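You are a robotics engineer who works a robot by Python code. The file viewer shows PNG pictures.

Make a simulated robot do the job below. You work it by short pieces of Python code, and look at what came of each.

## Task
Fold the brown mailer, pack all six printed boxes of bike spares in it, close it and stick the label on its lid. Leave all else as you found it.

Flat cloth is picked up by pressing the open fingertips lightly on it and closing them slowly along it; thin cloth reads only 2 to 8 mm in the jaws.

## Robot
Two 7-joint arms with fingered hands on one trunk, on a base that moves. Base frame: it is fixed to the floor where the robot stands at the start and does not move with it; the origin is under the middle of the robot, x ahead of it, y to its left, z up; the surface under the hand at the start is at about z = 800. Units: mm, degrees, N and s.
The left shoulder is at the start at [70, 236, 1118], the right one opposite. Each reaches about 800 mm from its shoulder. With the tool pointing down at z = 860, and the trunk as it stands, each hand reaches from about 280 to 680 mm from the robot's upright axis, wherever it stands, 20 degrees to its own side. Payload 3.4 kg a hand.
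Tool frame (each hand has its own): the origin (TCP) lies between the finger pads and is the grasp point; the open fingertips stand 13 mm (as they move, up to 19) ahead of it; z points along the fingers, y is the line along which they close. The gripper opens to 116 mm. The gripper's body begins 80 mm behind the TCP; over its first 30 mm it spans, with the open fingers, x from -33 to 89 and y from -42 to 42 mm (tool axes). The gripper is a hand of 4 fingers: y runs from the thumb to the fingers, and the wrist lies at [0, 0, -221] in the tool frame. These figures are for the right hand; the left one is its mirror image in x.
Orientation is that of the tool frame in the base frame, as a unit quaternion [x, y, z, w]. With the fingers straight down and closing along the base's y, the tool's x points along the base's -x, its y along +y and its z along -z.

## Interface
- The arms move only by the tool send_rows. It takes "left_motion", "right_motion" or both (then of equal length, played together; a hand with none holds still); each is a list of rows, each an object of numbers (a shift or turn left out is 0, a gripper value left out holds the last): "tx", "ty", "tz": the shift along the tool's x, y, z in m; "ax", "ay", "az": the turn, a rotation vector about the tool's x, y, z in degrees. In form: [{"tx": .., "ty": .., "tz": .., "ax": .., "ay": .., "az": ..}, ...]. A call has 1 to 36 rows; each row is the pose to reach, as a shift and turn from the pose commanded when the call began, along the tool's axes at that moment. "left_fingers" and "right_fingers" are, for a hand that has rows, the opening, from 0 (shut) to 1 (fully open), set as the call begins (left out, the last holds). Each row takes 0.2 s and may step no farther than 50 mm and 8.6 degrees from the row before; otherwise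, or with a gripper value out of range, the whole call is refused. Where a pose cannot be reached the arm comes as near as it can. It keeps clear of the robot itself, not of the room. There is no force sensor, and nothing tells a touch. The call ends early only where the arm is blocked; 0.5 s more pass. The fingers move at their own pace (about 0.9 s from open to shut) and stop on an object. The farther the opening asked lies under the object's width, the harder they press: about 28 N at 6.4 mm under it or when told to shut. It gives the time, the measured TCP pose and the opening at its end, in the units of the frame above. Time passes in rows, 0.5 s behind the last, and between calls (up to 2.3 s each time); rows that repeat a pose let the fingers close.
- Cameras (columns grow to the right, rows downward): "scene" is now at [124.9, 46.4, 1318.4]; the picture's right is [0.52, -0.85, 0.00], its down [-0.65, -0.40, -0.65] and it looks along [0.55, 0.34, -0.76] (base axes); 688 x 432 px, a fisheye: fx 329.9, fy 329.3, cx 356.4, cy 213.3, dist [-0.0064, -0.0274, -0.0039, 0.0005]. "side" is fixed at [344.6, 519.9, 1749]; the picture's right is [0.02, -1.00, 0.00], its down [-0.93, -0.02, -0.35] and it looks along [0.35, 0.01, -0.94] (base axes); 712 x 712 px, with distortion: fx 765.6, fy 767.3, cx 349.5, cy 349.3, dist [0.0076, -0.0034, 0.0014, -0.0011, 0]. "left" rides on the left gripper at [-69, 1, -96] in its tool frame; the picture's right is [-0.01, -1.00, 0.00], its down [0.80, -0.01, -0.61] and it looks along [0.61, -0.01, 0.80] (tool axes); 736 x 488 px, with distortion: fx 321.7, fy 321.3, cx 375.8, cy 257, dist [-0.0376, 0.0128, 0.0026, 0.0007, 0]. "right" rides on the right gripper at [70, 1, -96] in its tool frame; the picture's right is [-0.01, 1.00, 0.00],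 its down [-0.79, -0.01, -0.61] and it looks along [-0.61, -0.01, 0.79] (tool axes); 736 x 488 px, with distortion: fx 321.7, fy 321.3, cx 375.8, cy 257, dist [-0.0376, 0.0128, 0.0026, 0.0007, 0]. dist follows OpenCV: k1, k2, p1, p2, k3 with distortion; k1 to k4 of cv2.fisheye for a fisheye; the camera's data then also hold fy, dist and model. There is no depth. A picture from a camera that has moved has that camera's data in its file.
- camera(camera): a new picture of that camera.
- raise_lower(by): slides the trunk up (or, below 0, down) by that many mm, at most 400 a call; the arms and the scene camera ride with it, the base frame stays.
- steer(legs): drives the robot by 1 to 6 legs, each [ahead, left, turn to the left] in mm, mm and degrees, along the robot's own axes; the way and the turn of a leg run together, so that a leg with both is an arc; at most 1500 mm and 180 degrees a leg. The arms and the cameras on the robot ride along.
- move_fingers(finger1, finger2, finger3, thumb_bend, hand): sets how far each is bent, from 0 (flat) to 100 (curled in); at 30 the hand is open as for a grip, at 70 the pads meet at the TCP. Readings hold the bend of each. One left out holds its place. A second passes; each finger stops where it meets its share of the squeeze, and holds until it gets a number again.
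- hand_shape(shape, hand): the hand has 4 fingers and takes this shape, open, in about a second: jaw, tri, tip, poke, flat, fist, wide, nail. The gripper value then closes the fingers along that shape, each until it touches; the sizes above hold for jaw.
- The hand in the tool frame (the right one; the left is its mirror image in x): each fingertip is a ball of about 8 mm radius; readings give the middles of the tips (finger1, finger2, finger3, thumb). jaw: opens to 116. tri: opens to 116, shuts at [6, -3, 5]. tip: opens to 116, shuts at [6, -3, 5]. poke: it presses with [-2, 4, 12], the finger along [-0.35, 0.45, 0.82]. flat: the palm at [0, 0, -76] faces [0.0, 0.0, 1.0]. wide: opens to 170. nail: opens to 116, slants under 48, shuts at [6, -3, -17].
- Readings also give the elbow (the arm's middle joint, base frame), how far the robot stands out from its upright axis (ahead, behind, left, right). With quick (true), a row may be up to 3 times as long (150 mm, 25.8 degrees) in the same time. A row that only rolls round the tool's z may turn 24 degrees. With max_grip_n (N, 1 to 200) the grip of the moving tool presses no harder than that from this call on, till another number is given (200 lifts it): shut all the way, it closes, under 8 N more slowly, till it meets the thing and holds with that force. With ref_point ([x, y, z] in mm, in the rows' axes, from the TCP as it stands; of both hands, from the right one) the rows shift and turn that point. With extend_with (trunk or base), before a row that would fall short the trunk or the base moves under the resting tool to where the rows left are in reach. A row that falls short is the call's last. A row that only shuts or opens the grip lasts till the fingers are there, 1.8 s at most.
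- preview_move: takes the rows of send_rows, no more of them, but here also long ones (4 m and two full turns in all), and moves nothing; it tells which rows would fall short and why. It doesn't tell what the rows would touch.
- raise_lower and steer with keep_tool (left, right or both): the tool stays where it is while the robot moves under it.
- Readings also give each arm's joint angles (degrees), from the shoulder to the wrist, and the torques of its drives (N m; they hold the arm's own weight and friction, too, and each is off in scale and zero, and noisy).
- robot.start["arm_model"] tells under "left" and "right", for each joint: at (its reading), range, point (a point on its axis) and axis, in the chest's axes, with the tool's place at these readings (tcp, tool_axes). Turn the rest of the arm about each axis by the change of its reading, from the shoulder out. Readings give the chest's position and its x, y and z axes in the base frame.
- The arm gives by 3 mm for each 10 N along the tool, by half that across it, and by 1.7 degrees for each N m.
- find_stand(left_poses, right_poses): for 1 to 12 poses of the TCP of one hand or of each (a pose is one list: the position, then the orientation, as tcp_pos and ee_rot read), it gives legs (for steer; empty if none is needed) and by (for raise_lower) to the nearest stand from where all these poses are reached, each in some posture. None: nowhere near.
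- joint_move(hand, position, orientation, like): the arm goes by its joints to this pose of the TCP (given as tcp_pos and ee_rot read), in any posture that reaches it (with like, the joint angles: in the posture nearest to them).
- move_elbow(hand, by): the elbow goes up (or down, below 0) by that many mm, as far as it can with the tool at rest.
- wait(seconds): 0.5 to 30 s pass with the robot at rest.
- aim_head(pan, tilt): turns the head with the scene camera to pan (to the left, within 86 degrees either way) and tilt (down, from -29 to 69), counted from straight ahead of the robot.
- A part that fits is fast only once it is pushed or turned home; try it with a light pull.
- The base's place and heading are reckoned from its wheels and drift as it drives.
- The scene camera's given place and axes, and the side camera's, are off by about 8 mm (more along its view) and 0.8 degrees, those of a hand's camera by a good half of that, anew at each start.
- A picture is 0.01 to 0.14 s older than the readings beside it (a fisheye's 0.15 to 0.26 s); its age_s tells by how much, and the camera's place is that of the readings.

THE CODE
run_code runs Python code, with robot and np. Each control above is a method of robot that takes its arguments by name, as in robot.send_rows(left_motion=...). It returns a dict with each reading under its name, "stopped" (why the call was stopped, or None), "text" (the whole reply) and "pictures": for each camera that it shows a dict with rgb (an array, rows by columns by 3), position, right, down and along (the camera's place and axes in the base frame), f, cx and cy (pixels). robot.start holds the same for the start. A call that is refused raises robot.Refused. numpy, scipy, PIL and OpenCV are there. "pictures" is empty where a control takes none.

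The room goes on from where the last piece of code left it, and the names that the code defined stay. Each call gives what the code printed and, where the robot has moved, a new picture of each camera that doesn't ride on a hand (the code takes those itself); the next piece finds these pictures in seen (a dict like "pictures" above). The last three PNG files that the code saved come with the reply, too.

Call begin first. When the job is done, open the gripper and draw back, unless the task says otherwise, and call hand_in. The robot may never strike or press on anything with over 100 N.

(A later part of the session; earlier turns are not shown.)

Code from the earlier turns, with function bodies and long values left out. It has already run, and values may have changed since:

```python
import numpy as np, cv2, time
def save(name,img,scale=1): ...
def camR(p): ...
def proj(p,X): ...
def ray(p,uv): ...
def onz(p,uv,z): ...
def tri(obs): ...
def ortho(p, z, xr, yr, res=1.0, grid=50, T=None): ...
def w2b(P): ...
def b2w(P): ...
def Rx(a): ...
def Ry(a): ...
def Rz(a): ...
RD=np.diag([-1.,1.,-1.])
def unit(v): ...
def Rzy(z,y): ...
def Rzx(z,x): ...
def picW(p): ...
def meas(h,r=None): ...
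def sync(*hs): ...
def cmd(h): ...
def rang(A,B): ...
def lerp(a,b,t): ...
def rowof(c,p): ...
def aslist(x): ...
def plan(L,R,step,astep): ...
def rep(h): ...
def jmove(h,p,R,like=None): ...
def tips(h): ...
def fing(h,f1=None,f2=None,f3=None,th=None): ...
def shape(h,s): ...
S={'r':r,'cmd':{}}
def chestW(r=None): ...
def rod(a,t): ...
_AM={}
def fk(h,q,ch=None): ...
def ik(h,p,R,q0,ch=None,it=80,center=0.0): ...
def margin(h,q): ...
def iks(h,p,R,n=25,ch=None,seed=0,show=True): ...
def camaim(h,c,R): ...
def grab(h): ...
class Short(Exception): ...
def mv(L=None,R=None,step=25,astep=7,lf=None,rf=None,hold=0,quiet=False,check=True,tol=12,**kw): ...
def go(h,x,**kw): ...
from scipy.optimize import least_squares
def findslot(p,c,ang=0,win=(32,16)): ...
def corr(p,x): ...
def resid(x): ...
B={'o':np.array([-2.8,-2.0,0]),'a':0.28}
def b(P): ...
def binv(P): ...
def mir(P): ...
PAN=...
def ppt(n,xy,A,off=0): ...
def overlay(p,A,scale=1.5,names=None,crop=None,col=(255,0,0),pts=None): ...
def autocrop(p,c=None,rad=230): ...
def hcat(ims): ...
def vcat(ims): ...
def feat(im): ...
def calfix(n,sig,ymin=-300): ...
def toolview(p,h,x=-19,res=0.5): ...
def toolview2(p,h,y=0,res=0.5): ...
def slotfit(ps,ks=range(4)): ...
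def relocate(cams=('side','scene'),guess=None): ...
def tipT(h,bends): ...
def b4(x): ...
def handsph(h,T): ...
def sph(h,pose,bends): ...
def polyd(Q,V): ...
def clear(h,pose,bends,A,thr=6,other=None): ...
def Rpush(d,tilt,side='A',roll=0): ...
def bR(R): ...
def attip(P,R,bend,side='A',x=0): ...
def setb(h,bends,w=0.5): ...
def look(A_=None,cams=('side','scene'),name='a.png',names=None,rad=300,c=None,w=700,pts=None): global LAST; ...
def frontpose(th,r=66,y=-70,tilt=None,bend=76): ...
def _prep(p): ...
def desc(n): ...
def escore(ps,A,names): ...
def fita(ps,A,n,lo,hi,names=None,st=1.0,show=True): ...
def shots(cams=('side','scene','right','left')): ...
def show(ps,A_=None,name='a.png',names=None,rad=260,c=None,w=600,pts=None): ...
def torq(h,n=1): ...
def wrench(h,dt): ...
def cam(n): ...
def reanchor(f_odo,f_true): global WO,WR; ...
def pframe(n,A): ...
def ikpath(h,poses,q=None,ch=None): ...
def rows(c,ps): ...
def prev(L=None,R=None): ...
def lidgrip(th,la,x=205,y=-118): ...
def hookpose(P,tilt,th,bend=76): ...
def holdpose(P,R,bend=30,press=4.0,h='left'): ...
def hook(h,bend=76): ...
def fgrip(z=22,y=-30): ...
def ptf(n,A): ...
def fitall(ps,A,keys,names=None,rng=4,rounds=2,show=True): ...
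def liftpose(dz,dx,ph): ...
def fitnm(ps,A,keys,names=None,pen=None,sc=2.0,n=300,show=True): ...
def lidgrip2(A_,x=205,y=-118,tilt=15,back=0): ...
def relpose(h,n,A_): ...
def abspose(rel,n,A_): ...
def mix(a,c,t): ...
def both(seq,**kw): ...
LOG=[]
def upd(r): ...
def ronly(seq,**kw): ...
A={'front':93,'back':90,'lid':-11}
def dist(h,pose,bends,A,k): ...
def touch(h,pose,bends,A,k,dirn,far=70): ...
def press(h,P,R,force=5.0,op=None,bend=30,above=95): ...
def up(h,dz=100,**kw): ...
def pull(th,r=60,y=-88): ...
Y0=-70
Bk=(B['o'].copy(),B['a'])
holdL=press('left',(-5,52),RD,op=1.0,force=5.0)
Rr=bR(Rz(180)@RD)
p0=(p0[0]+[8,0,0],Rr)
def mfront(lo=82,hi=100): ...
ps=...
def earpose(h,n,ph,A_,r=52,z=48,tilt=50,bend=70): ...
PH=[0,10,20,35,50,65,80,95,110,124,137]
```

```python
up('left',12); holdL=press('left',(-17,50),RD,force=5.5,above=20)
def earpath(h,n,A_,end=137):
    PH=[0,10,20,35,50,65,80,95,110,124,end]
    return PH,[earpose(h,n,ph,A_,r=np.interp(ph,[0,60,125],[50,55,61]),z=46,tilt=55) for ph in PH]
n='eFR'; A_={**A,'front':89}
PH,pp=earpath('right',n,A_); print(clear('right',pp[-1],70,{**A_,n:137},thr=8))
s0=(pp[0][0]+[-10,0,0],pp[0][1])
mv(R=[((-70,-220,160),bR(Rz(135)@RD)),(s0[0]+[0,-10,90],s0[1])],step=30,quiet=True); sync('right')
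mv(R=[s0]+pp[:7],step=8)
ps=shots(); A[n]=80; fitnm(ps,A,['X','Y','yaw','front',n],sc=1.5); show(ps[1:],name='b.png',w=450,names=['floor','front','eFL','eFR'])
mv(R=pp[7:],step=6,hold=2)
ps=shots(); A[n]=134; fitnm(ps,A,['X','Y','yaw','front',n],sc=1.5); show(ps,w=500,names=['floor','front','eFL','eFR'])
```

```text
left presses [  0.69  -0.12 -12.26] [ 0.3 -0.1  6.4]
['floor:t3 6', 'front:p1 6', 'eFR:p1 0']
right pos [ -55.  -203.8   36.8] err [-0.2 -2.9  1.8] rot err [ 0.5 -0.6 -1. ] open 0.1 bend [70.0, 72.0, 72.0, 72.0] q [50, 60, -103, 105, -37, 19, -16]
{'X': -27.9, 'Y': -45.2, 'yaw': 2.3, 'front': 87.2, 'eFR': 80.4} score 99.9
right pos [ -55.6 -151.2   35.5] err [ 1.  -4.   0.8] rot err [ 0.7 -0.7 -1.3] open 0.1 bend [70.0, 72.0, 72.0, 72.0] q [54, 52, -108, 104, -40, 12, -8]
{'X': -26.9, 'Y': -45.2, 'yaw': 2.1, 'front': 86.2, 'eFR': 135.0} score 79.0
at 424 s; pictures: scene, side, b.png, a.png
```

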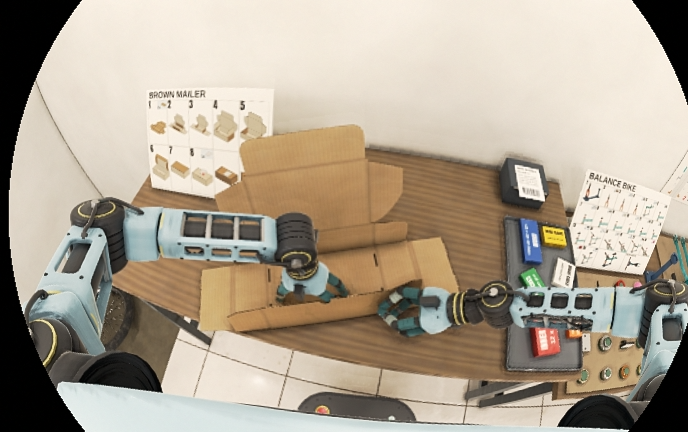

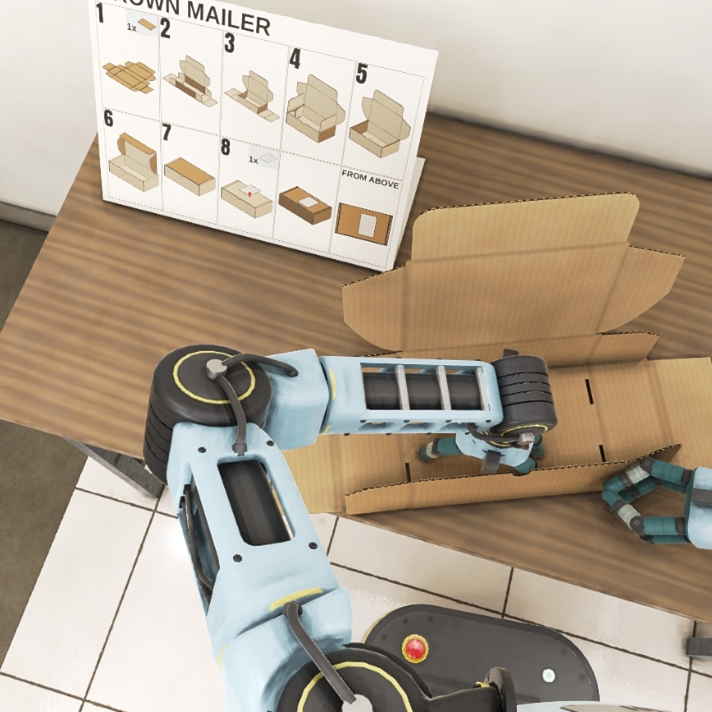

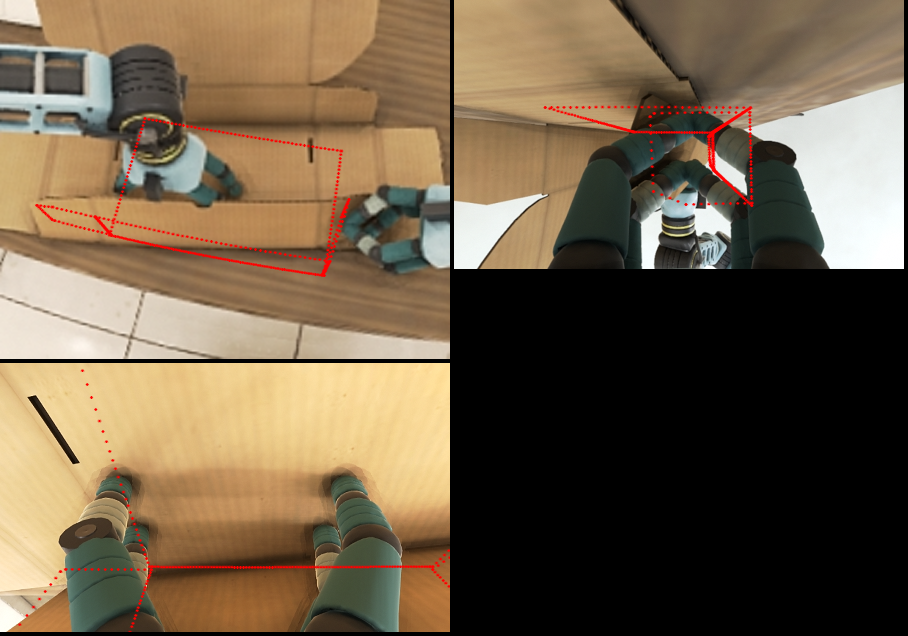

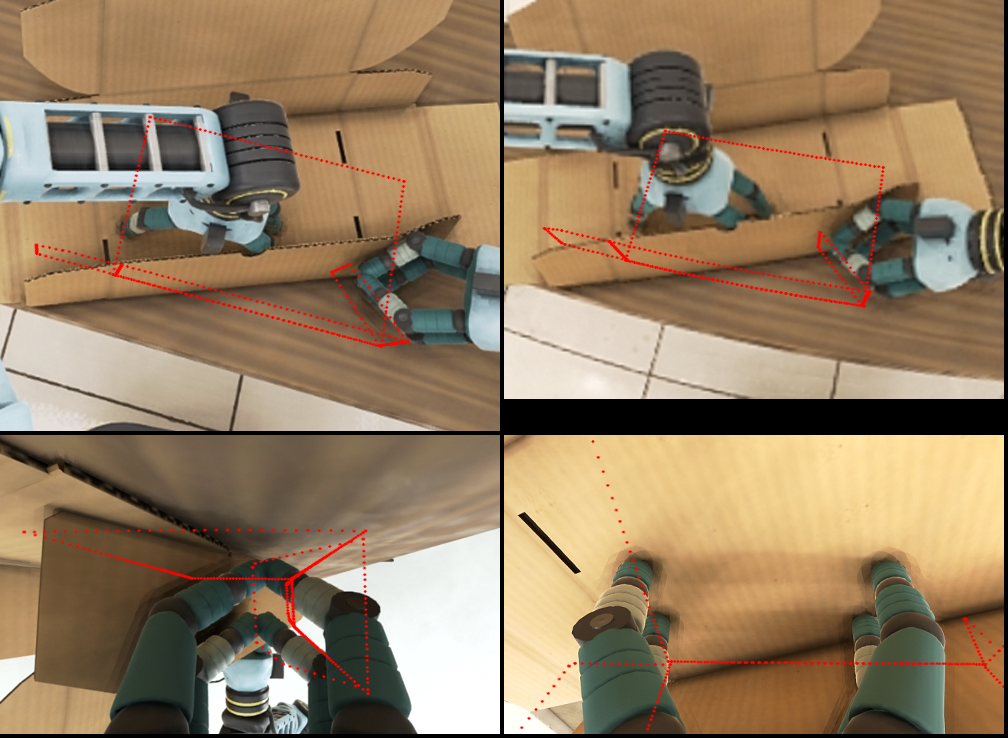

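```python
t1=torq('right'); tl1=torq('left')
ps=shots(); A['eFR']=20; A['front']=95
B['o'],B['a']=np.array([-12,-33,0.]),21
f=slotfit(ps)
if f: B['o'],B['a']=f
fita(ps,A,'front',80,120,['front','eFL']); fita(ps,A,'eFR',-10,70); fitnm(ps,A,['X','Y','yaw','front','eFR','eFL','sR'],sc=1.5); show(ps,w=500,name='b.png')
p,R=cmd('right'); mv(R=(p+[-25,-10,0],R),step=10,hold=2); t0=torq('right'); print(t1,t0,wrench('right',t1-t0),'left',tl1,torq('left'))
ps=shots(); fita(ps,A,'front',80,120,['front','eFL']); fita(ps,A,'eFR',-10,70); fitnm(ps,A,['X','Y','yaw','front','eFR','eFL','sR'],sc=1.5)
save('a.png',hcat([cv2.resize(ps[2]['rgb'],None,fx=1.0,fy=1.0),overlay(ps[2],A,1.0)]))
```

```text
slots found 0 []
front [(110.0, 5.7), (83.0, 3.2)]
eFR [(36.0, 2.5), (43.0, 1.7), (68.0, 1.7)]
{'X': -4.5, 'Y': -28.4, 'yaw': 21.3, 'front': 100.5, 'eFR': 30.0, 'eFL': 1.8, 'sR': 5.3} score 168.3
right pos [ -79.4 -156.    35.1] err [2.2 1.1 0.4] rot err [ 0.1 -0.1 -0.3] open 0.1 bend [70.0, 72.0, 72.0, 72.0] q [54, 54, -111, 108, -42, 10, -8]
[ 9.63 -2.75  9.28  2.53  0.33 -0.6  -0.23] [ 6.85  1.39  4.72  1.55  0.1   0.25 -0.13] [ 5.15 11.34 -0.02] left [ 1.71 -4.91  0.4   6.32  1.87 -1.54 -0.62] [ 5.43 -1.52  1.91  2.57  0.71 -0.78 -0.26]
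front [(94.0, 10.1), (80.0, 8.1), (110.0, 1.9)]
eFR [(15.0, 2.2), (25.0, 1.4), (-10.0, 1.2)]
{'X': -5.7, 'Y': -26.8, 'yaw': 21.8, 'front': 95.2, 'eFR': 14.4, 'eFL': -0.7, 'sR': 6.1} score 176.9
at 425 s; pictures: scene, side, b.png, a.png
```

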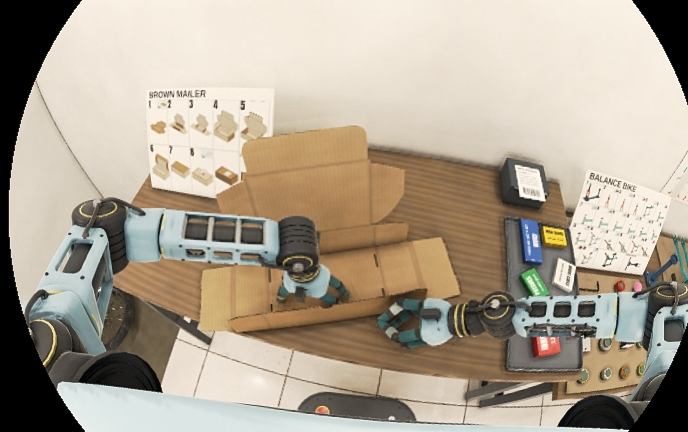

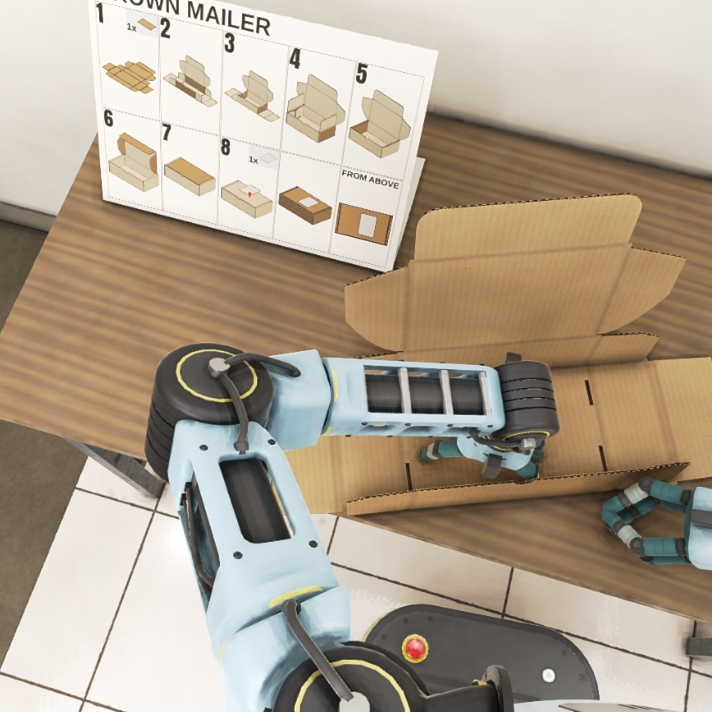

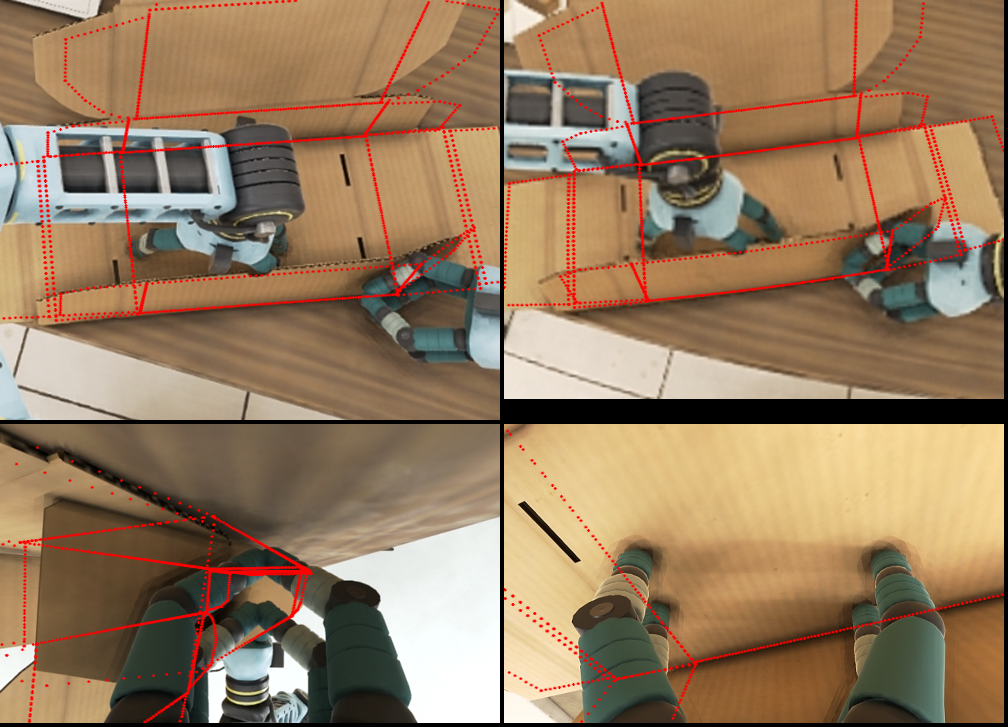

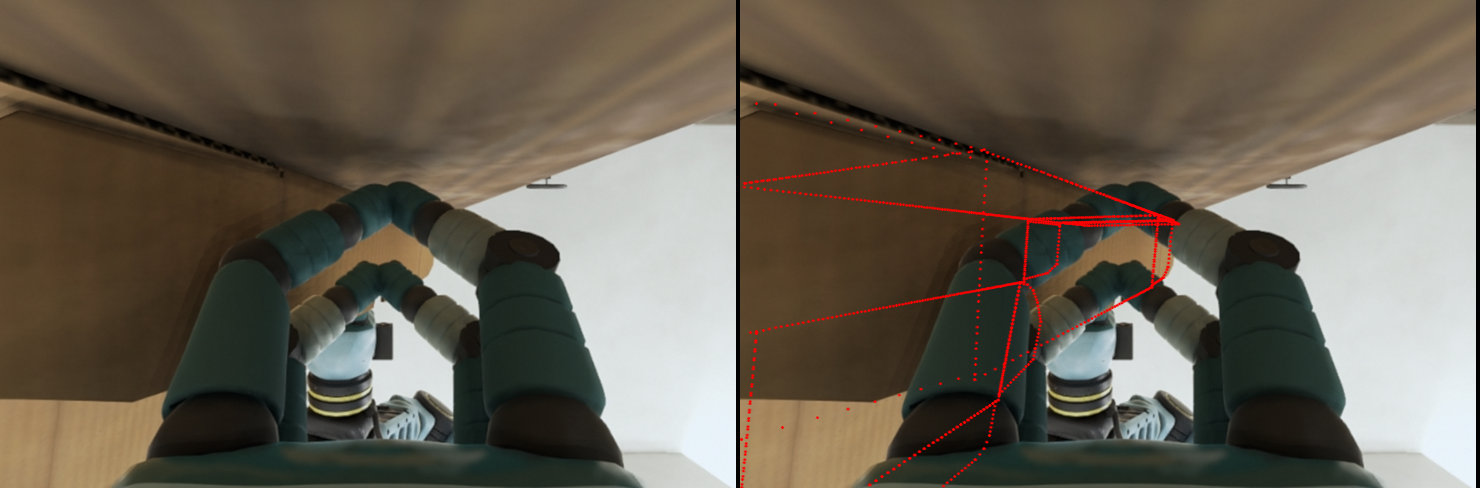

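```python
p,R=cmd('right'); mv(R=[(p+[-15,-30,20],R),(p+[-10,-70,130],bR(Rx(20)@Rz(75)@RD))],step=20,quiet=True); sync('right')
up('left',130)
ps=shots()
def findbox(ps,xr,yr,ar,names=None):
    names=names or [n for n in ('floor','back','lid','tuck','dL','dR','iR','iL','sR','sL','front')]
    best=[]
    for x in xr:
        for y in yr:
            for a_ in ar:
                B['o'],B['a']=np.array([x,y,0.]),a_; best.append((escore(ps,A,names),x,y,a_))
    best.sort(reverse=True); _,x,y,a_=best[0]; B['o'],B['a']=np.array([x,y,0.]),a_; print(best[0])
A['sR']=0; A['eFL']=0
findbox(ps[:2],np.arange(-16,5,3),np.arange(-22,3,3),np.arange(19,25,1.))
f=slotfit(ps)
if f: B['o'],B['a']=f
fita(ps,A,'front',80,120,['front','eFL']); fita(ps,A,'eFR',-10,70); fitnm(ps,A,['X','Y','yaw','front','eFR','eFL','sR','back','lid'],sc=1.5); show(ps,w=600,rad=320)
```

```text
(np.float64(116.9762404055662), np.int64(-10), np.int64(-4), np.float64(22.0))
slots 7 o [-14.95  -6.86] a 22.65 rms 1.12
front [(93.0, 18.7), (120.0, 14.2), (81.0, 9.3)]
eFR [(9.0, 17.7), (47.0, -2.8), (59.0, -2.9)]
{'X': -14.7, 'Y': -6.0, 'yaw': 22.4, 'front': 94.1, 'eFR': 8.8, 'eFL': 1.4, 'sR': 0.6, 'back': 82.2, 'lid': -8.2} score 370.1
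at 430 s; pictures: scene, side, a.png
```

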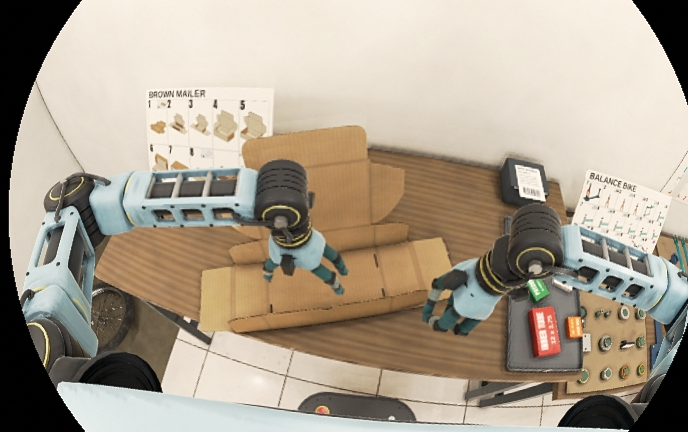

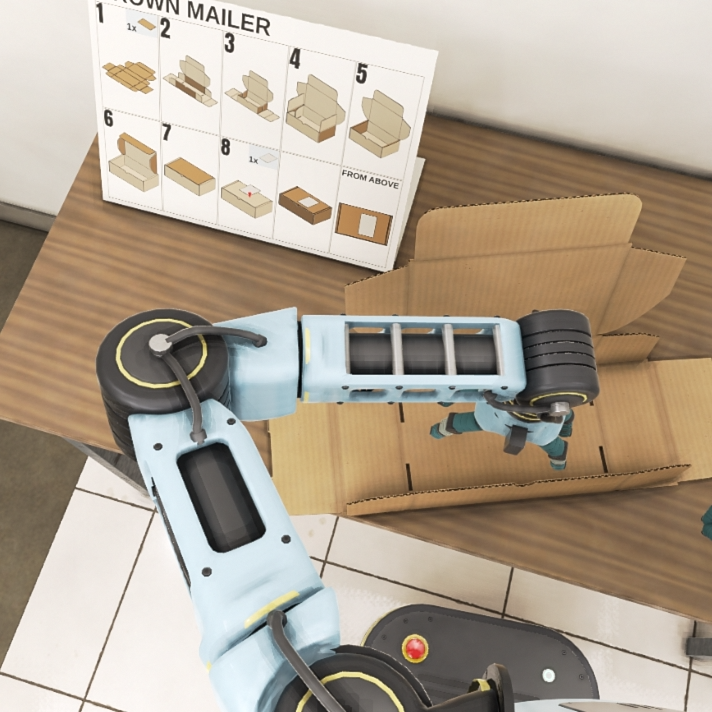

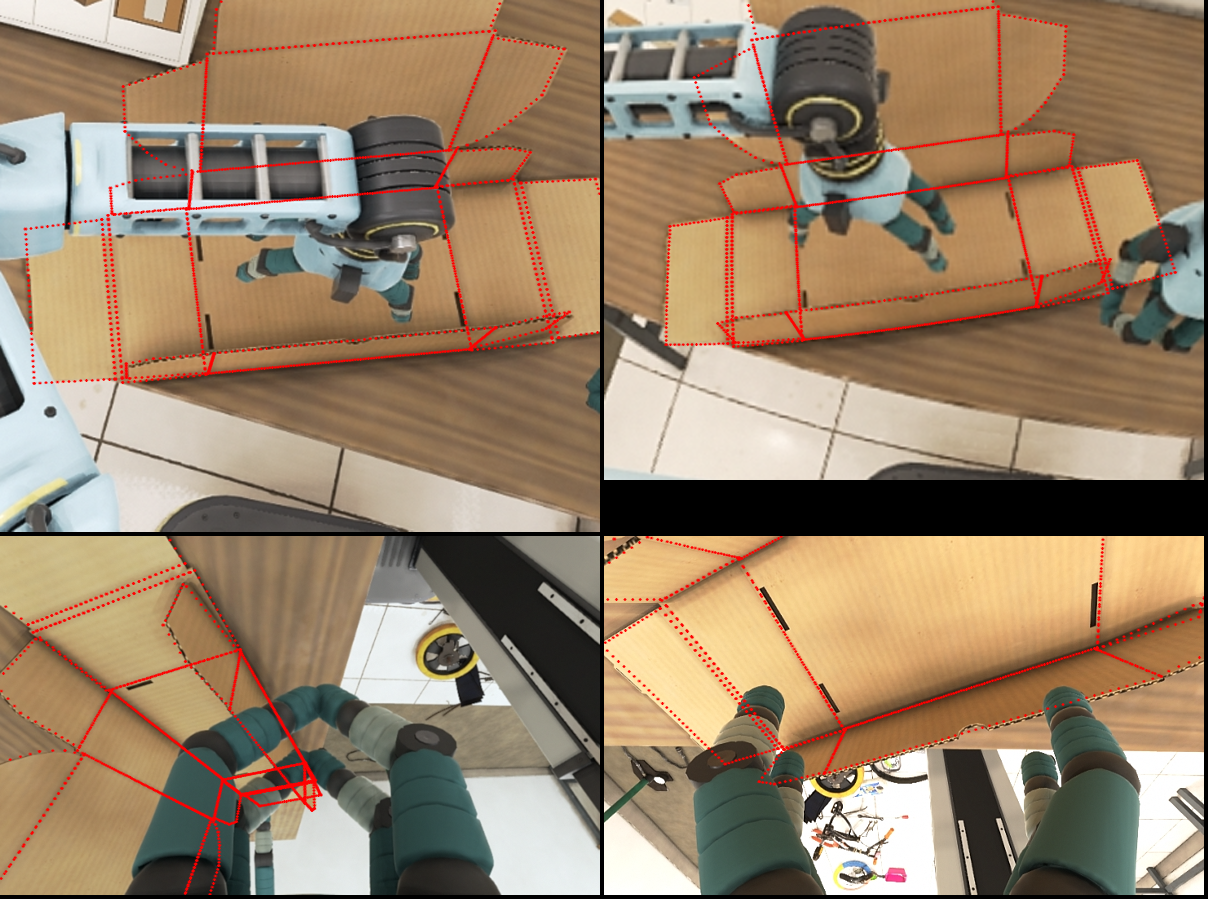

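```python
def fgrip(z=22,y=-30,tilt=0,th=None):
    th=A['front'] if th is None else th
    R=bR(Ry(-tilt)@Rz(90)@RD); tip=b([-81.5+(z-5)*np.tan(np.radians(th-90)),y,z-5])
    return (tip-R@[0,0,5],R)
GYL=15
g=fgrip(22,GYL)
mv(L=[(g[0]+[0,0,110],bR(Rz(45)@RD)),(g[0]+[0,0,85],g[1])],step=25,quiet=True,lf=0.3,hold=1); sync('left')
mv(L=[(g[0]+[0,0,85],g[1]),g],step=15,quiet=True)
mv(L=g,lf=0,hold=3)
mv(R=((-60,-330,150),Rx(30)@Rz(90)@RD),step=30,quiet=True)
B['o'],B['a']=np.array([-22,-42,0.]),0.0
mv(L=fgrip(22,GYL),step=5,astep=2)
ps=shots(); f=slotfit(ps)
if f: B['o'],B['a']=f
fitnm(ps,A,['X','Y','yaw','front','eFR','back','lid'],sc=1.5)
for tl in (14,18,22,26): print(tl,dist('left',fgrip(22,GYL,tl,87),None,{**A,'front':87},'front'),[ (n_,round(float(d_),1)) for n_,d_ in [(k,(polyd((binv(P_[nm==k])-ptf('front',{'front':87})[1])@ptf('front',{'front':87})[0],PAN['front'][2])-r_[nm==k]).min()) for P_,r_,nm in [sph('left',fgrip(22,GYL,tl,87),None)] for k in ('p2','palm')]])
show(ps,w=500,rad=320)
```

```text
left pos [-96.1 -23.9  23.3] err [-1.5 -1.2  1.3] rot err [-0.2 -0.3  0.2] open 0.0 bend [71.0, 71.0, 71.0, 71.0] q [50, 38, -92, 114, -131, 79, 97]
left pos [-103.5  -26.9   23.1] err [-1.2  0.1  1.1] rot err [ 0.  -0.2  0.2] open 0.0 bend [71.0, 71.0, 71.0, 72.0] q [54, 37, -97, 115, -130, 78, 78]
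slots 4 o [-24.21 -42.94] a 1.76 rms 0.88
{'X': -24.6, 'Y': -42.0, 'yaw': 0.9, 'front': 94.3, 'eFR': 10.5, 'back': 79.9, 'lid': -6.6} score 330.7
14 (np.float64(-3.620437446178226), np.str_('t3')) [('p2', 7.8), ('palm', 22.1)]
18 (np.float64(-3.7774247695990173), np.str_('t3')) [('p2', 4.4), ('palm', 23.5)]
22 (np.float64(-3.9619831972256954), np.str_('t3')) [('p2', 0.4), ('palm', 25.5)]
26 (np.float64(-4.173213578950538), np.str_('t3')) [('p2', -3.5), ('palm', 26.3)]
at 444 s; pictures: scene, side, a.png
```

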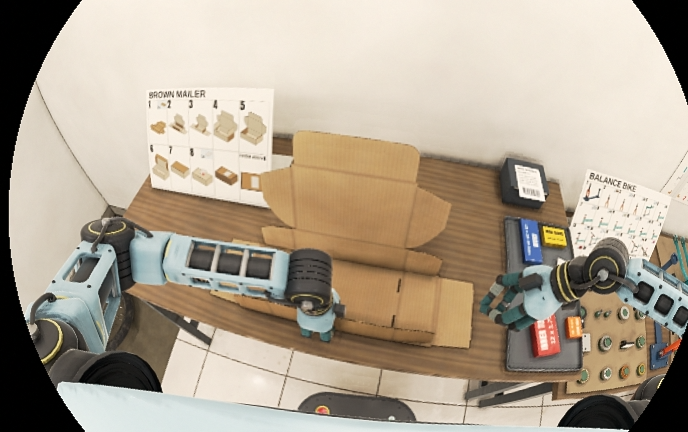

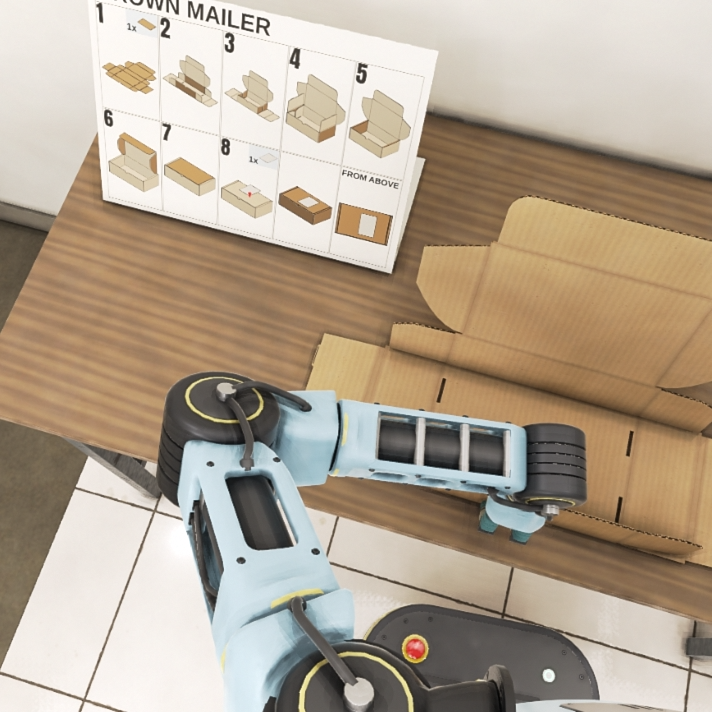

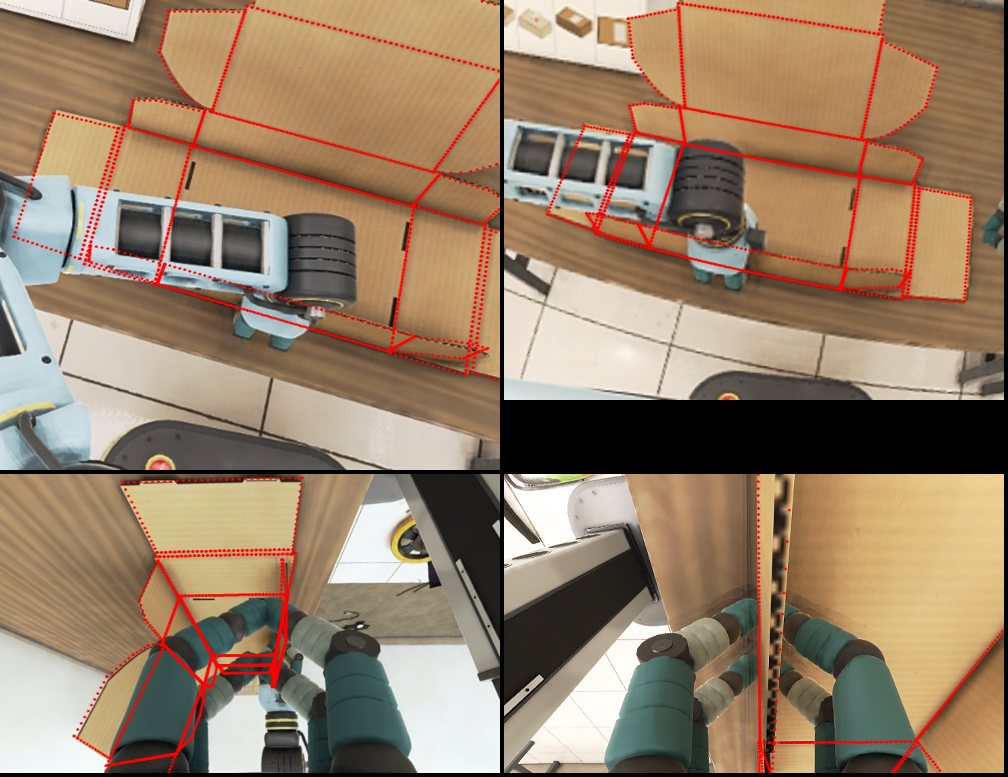

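```python
B['o'],B['a']=np.array([-24.3,-42.3,0]),1.0
p,R=cmd('left'); tip=p+R@[0,0,5]
def tiltL(tl): R2=Ry(-tl)@R; return (tip-R2@[0,0,5],R2)
mv(L=tiltL(22),astep=4,hold=1)
ps=shots(); fita(ps,A,'front',80,100,['front','eFL','eFR'],st=0.5); fitnm(ps,A,['X','Y','yaw','front','eFR','pitch'],sc=1.0)
holdL=cmd('left')
def earpose2(h,n,ph,A_,r=60,z=40,tilt=40,lead=15,lo=65,hi=150,bends=(70,20)):
    sg=1 if n[-1]=='L' else -1; fx=-1 if n[1]=='F' else 1
    pH=np.radians(np.clip(ph+lead,lo,hi)); d=np.array([-fx*np.cos(pH),-sg*np.sin(pH),0]); R=bR(Rpush(d,tilt)); A2={**A_,n:ph}
    P=ppt(n,(fx*(81.5+z),sg*(125+r)),A2)[0]; Rn=pframe(n,A2); nin=unit([Rn[0,2],Rn[1,2],0])
    T=(tipT(h,b4(bends))@R.T)[:2]; t=T[np.argmax(T@nin)]
    return (P-nin*8.4-t,R)
n='eFR'; A_=dict(A)
for ph in (10,30,60,90,120,137):
    p=earpose2('right',n,ph,A_); print(ph,binv(p[0]),clear('right',p,(70,20),{**A_,n:ph},thr=8,other=(holdL,None)))
show(ps,w=450,rad=320)
```

```text
left pos [-105.   -26.7   22.2] err [-0.8  0.3  0.6] rot err [-0.1  0.   0.1] open 0.0 bend [71.0, 71.0, 71.0, 72.0] q [48, 40, -105, 125, -164, 78, 93]
front [(88.5, 6.7), (84.5, 5.3), (80.0, 3.4)]
{'X': -17.1, 'Y': -40.6, 'yaw': 0.4, 'front': 83.1, 'eFR': 8.2, 'pitch': 0.5} score 370.3
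10 [ -99.76 -174.68   50.78] ['eFR:t0 -1']
30 [ -79.29 -170.3    52.95] ['eFR:t0 -1']
60 [ -56.03 -154.33   55.4 ] ['eFR:t0 -1']
90 [ -45.49 -135.28   56.29] ['eFR:t0 -1']
120 [ -45.79 -113.5    55.4 ] ['eFR:t0 -1']
137 [ -51.38 -101.75   54.17] ['eFR:t0 -1', 'HAND t3-blk 25']
at 446 s; pictures: scene, side, a.png
```

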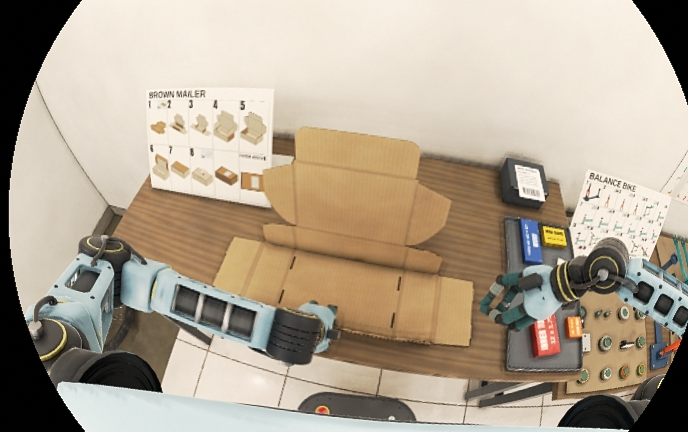

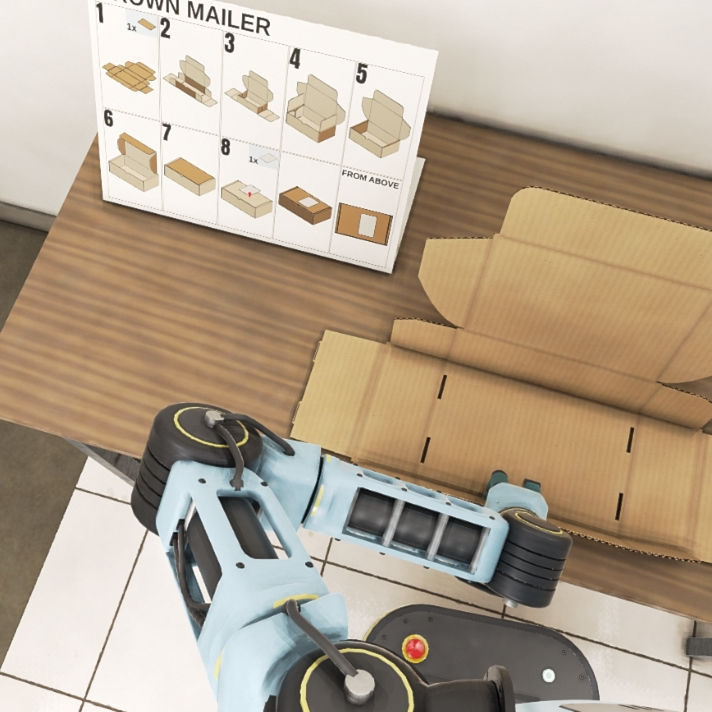

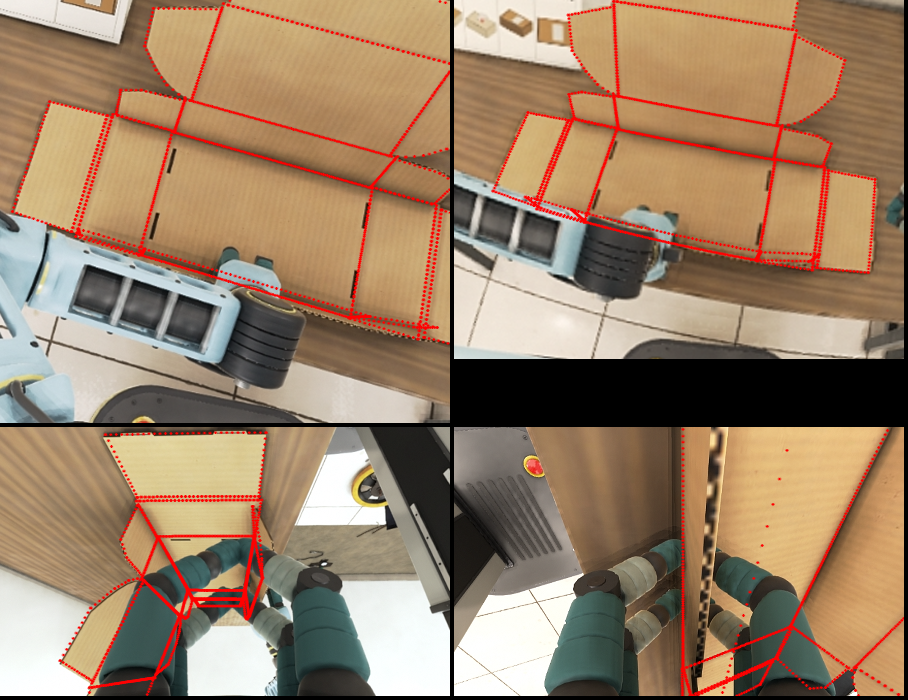

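```python
ps=shots(); fita(ps,A,'front',65,90,['front','eFL','eFR'],st=0.5)
mv(L=tiltL(8),astep=4,hold=1); A['pitch']=0
ps=shots(); f=slotfit(ps)
if f: B['o'],B['a']=f
fita(ps,A,'front',75,100,['front','eFL','eFR'],st=0.5); fitnm(ps,A,['X','Y','yaw','front','eFR'],sc=1.0)
holdL=cmd('left'); show(ps,w=450,rad=320)
```

```text
front [(71.5, 13.8), (79.5, 2.1), (77.5, 1.6)]
left pos [-103.5  -27.9   22.6] err [-0.6 -0.9  0.6] rot err [ 0.1 -0.2  0.2] open 0.0 bend [71.0, 71.0, 71.0, 72.0] q [53, 39, -100, 120, -141, 77, 84]
slots 6 o [-19.94 -42.53] a 0.58 rms 1.09
front [(84.0, 10.6), (86.5, 9.1), (80.5, 7.6)]
{'X': -19.7, 'Y': -42.3, 'yaw': 0.8, 'front': 83.2, 'eFR': 8.4} score 322.9
at 447 s; pictures: scene, side, a.png
```

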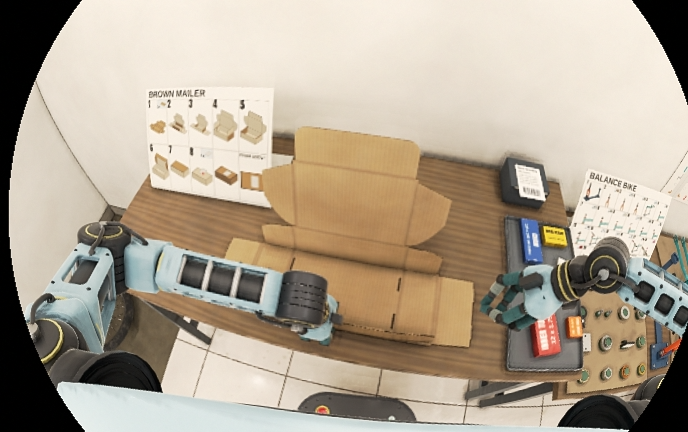

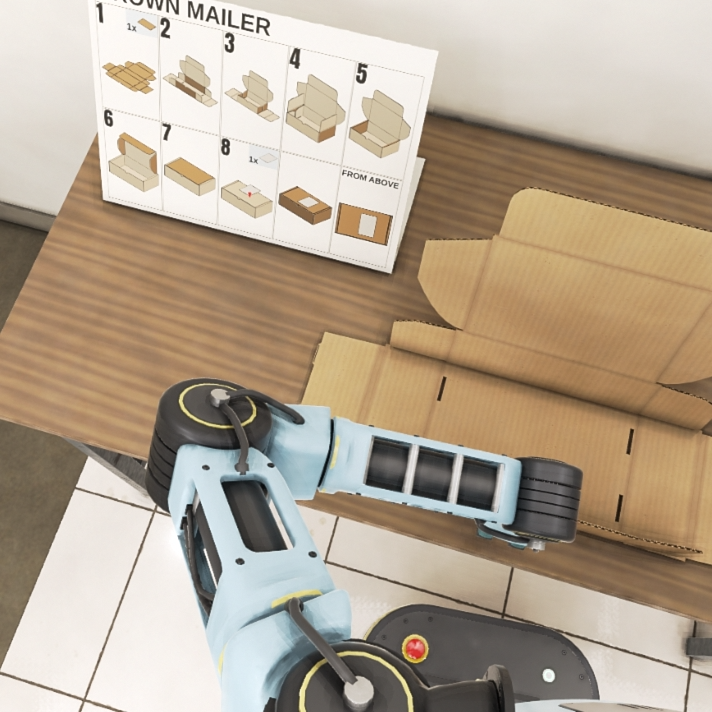

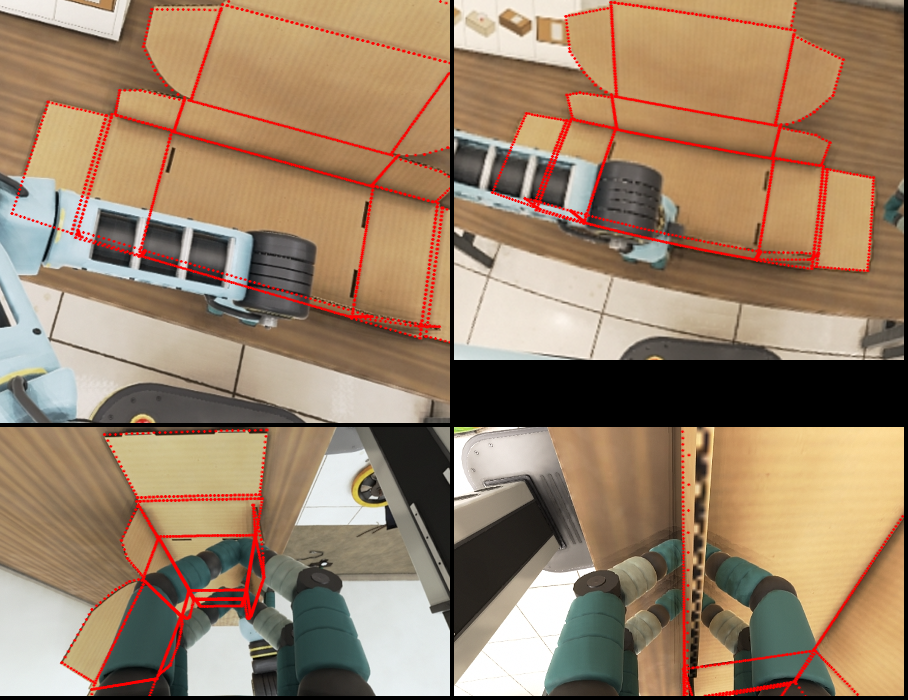

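```python
A['front']=85; n='eFR'; A_=dict(A); EB=(70,20)
def ep(ph,**k): return earpose2('right',n,ph,A_,z=35,**k)
setb('right',(30,20)); print(setb('right',EB,1.0))
s0=ep(-8)
mv(R=[(s0[0]+[0,-30,90],s0[1])],step=30,quiet=True); sync('right'); mv(R=s0,step=15,hold=1); t0=torq('right')
for ph in (15,30,45,60):
    mv(R=ep(ph),step=6,hold=1,quiet=True); F=wrench('right',torq('right')-t0)
    ps=shots(); a_=dict(A); fita(ps,a_,n,0,ph+15,show=False); A[n]=a_[n]
    print(ph,'F',F,'err',np.round(meas('right')[0]-cmd('right')[0],1),end=' '); fitnm(ps,A,['X','yaw','front',n],sc=1.0)
    if np.linalg.norm(F)>5: break
show(ps,w=500,rad=260)
```

```text
[69.0, 69.0, 20.0, 12.0]
Traceback (most recent call last):
  File "code61", line 6, in <module>
    mv(R=[(s0[0]+[0,-30,90],s0[1])],step=30,quiet=True); sync('right'); mv(R=s0,step=15,hold=1); t0=torq('right')
    ~~^^^^^^^^^^^^^^^^^^^^^^^^^^^^^^^^^^^^^^^^^^^^^^^^^
Short: of 11 rows: right hand would fall short: row 5, 6, 7, 8, 9, 10, 11 (row 5: joint 4 at its end (1 is at the shoulder); short by 6.0 mm and 3.0 degrees; the last pose is in reach with the trunk moved by 50.0 mm; with extend_with the robot looks for a place from which the rows are in reach)
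right fingertips at the last pose, as now bent (base frame): [[423.0, 121.0, 925.0], [394.0, 145.0, 925.0], [433.0, 192.0, 983.0], [462.0, 169.0, 982.0]]
at 451 s; pictures: scene, side
```

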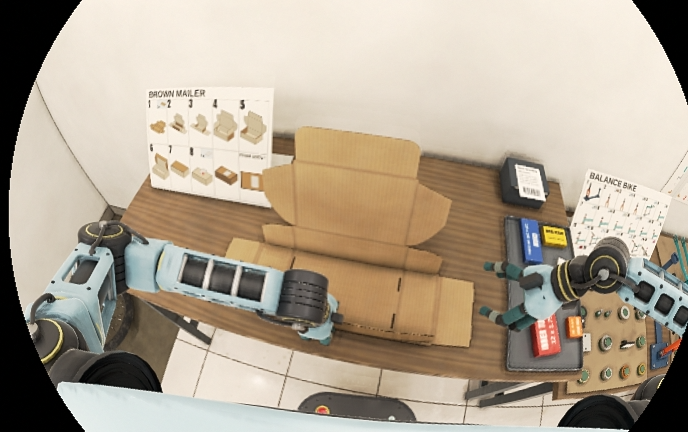

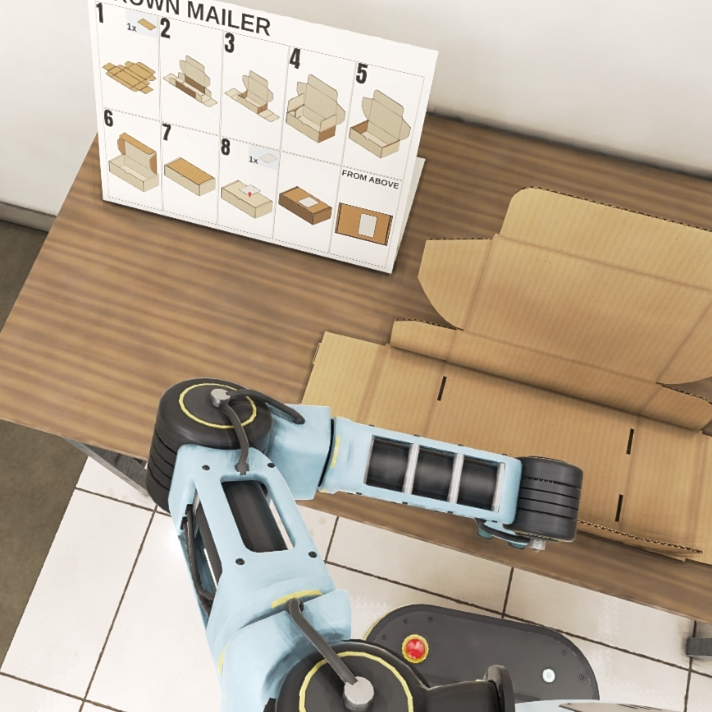

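```python
def ep(ph,**k): return earpose2('right',n,ph,A_,z=35,lo=75,**k)
s0=ep(-8)
mv(R=[((-60,-320,90),lerp(cmd('right'),s0,0.5)[1]),(s0[0]+[0,-65,20],s0[1])],step=30,quiet=True); sync('right'); mv(R=s0,step=15,hold=1); t0=torq('right')
for ph in (15,30,45,60):
    mv(R=ep(ph),step=6,hold=1,quiet=True); F=wrench('right',torq('right')-t0)
    ps=shots(); a_=dict(A); fita(ps,a_,n,0,ph+15,show=False); A[n]=a_[n]
    print(ph,'F',F,'err',np.round(meas('right')[0]-cmd('right')[0],1),end=' '); fitnm(ps,A,['X','yaw','front',n],sc=1.0)
    if np.linalg.norm(F)>5: break
show(ps,w=500,rad=260)
```

```text
right pos [-135.4 -220.1   44.1] err [ 0.4 -0.8  0.1] rot err [-0.1  0.2 -0.3] open 69.3 bend [69.0, 69.0, 20.0, 12.0] q [28, 70, -89, 132, -157, 26, 12]
15 F [ 1.46 -1.3   1.86] err [ 0.5 -0.4  0.1] {'X': -19.7, 'yaw': 1.1, 'front': 85.5, 'eFR': 16.3} score 296.7
30 F [ 3.33  3.04 -2.17] err [ 1.3 -0.6 -1. ] {'X': -20.3, 'yaw': 1.9, 'front': 84.3, 'eFR': 33.1} score 277.0
at 459 s; pictures: scene, side, a.png
```

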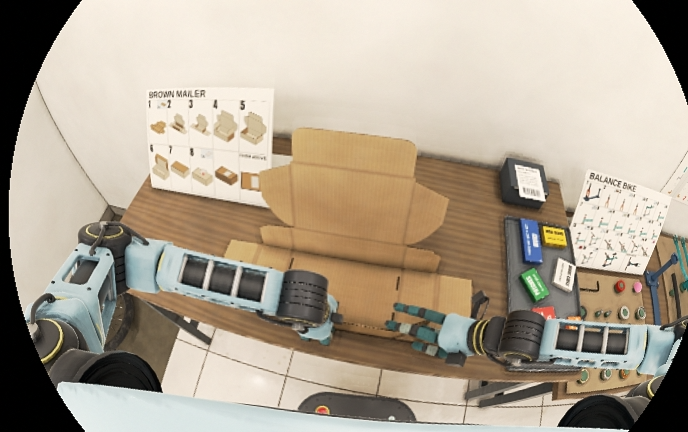

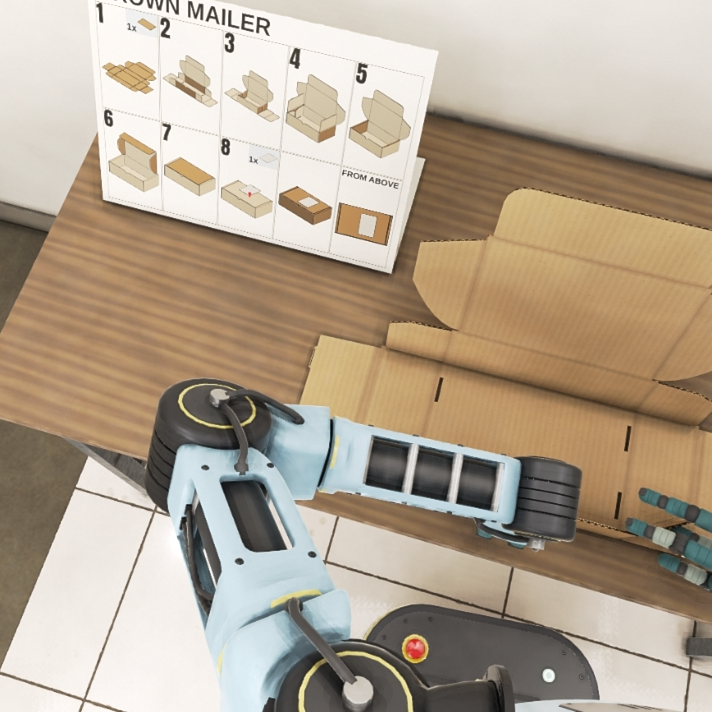

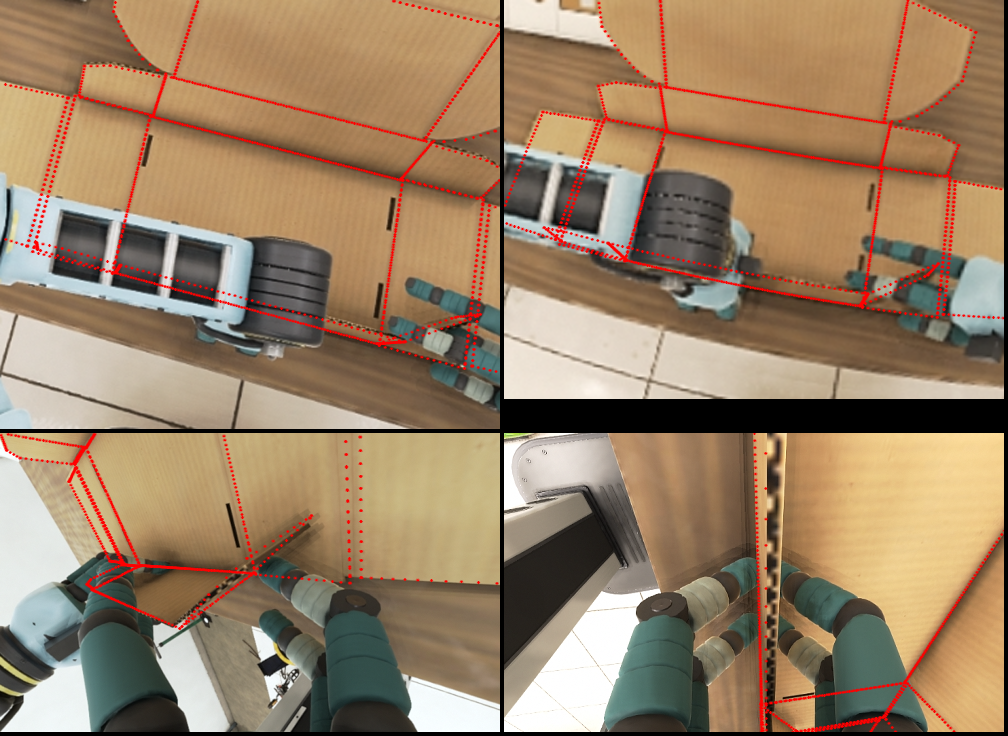

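```python
src='''
def gbasis(h,q):
    at,P,A_,tcp,TA,rg=_AM[h]; t=np.zeros(3); R=np.eye(3); pts=[];axs=[];Rs=[]
    for i in range(7):
        pts.append(R@P[i]+t); axs.append(R@A_[i]); Ri=rod(A_[i],np.radians(q[i]-at[i])); t=t+R@(P[i]-Ri@P[i]); R=R@Ri; Rs.append(R)
    Y=np.zeros((7,21)); g=np.array([0,0,1.])
    for i in range(7):
        for j in range(i,7): Y[i,3*j:3*j+3]=np.cross(g,axs[i])@Rs[j]
    return Y
GM={}
def fitgrav(h):
    Q=np.array([l[h+'_joint angles'] for l in LOG]); T=np.array([l[h+'_joint torques'] for l in LOG])
    keep=np.r_[True,np.abs(np.diff(Q,axis=0)).max(1)>2]; Q=Q[keep];T=T[keep]
    Y=np.array([gbasis(h,q) for q in Q]); w=np.array([1,1,1,1.3,4,4,5.])
    f=lambda x: np.r_[(((Y@x[:21])*(1+x[21:28])+x[28:35]-T)*w).ravel(),x[:21]*0.02,x[21:28]*10,x[28:35]*w*0.7]
    s=least_squares(f,np.zeros(35)); 
    for fs in (0.6,0.3): s=least_squares(f,s.x,loss='cauchy',f_scale=fs)
    GM[h]=s.x; e=((Y@s.x[:21])*(1+s.x[21:28])+s.x[28:35]-T); print(h,len(Q),'median abs',np.median(np.abs(e),0))
def force(h,r=None):
    r=r or S['r']; x=GM[h]; q=r[h+'_joint angles']; dt=(np.array(r[h+'_joint torques'])-x[28:35])/(1+x[21:28])-gbasis(h,q)@x[:21]
    p,R,pts,axs=fk(h,q,chestW(r)); J=np.cross(axs,(p-pts)/1000); w=np.array([1,1,1,1.3,3,3,1.])
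    return np.round(np.linalg.lstsq(J*w[:,None],dt*w,rcond=None)[0],1)
'''
open('lib11.py','w').write(src); exec(src)
fitgrav('left'); fitgrav('right')
for l in LOG[-6:]: print(l['time_s'],force('left',l),force('right',l))
```

```text
left 23 median abs [0.34 0.17 0.1  0.22 0.06 0.05 0.03]
right 32 median abs [0.29 0.31 0.16 0.17 0.05 0.06 0.03]
450.3 [ 0.1 -0.1  0.2] [-0.2 -0.5  0.6]
451.3 [ 0.  -0.1  0.6] [-0.2 -0.3  0.5]
454.2 [ 0.3 -0.2  0.5] [-0.7 -0.3  0.3]
455.8 [-0.2  0.2 -0. ] [-0.4 -0.6  0.5]
457.5 [-0.8 -0.1 -0.2] [-0.1 -2.6  2.9]
458.9 [-1.2 -0.5  1.6] [ 1.2  1.5 -0.9]
at 459 s; pictures: none, as the robot has not moved
```

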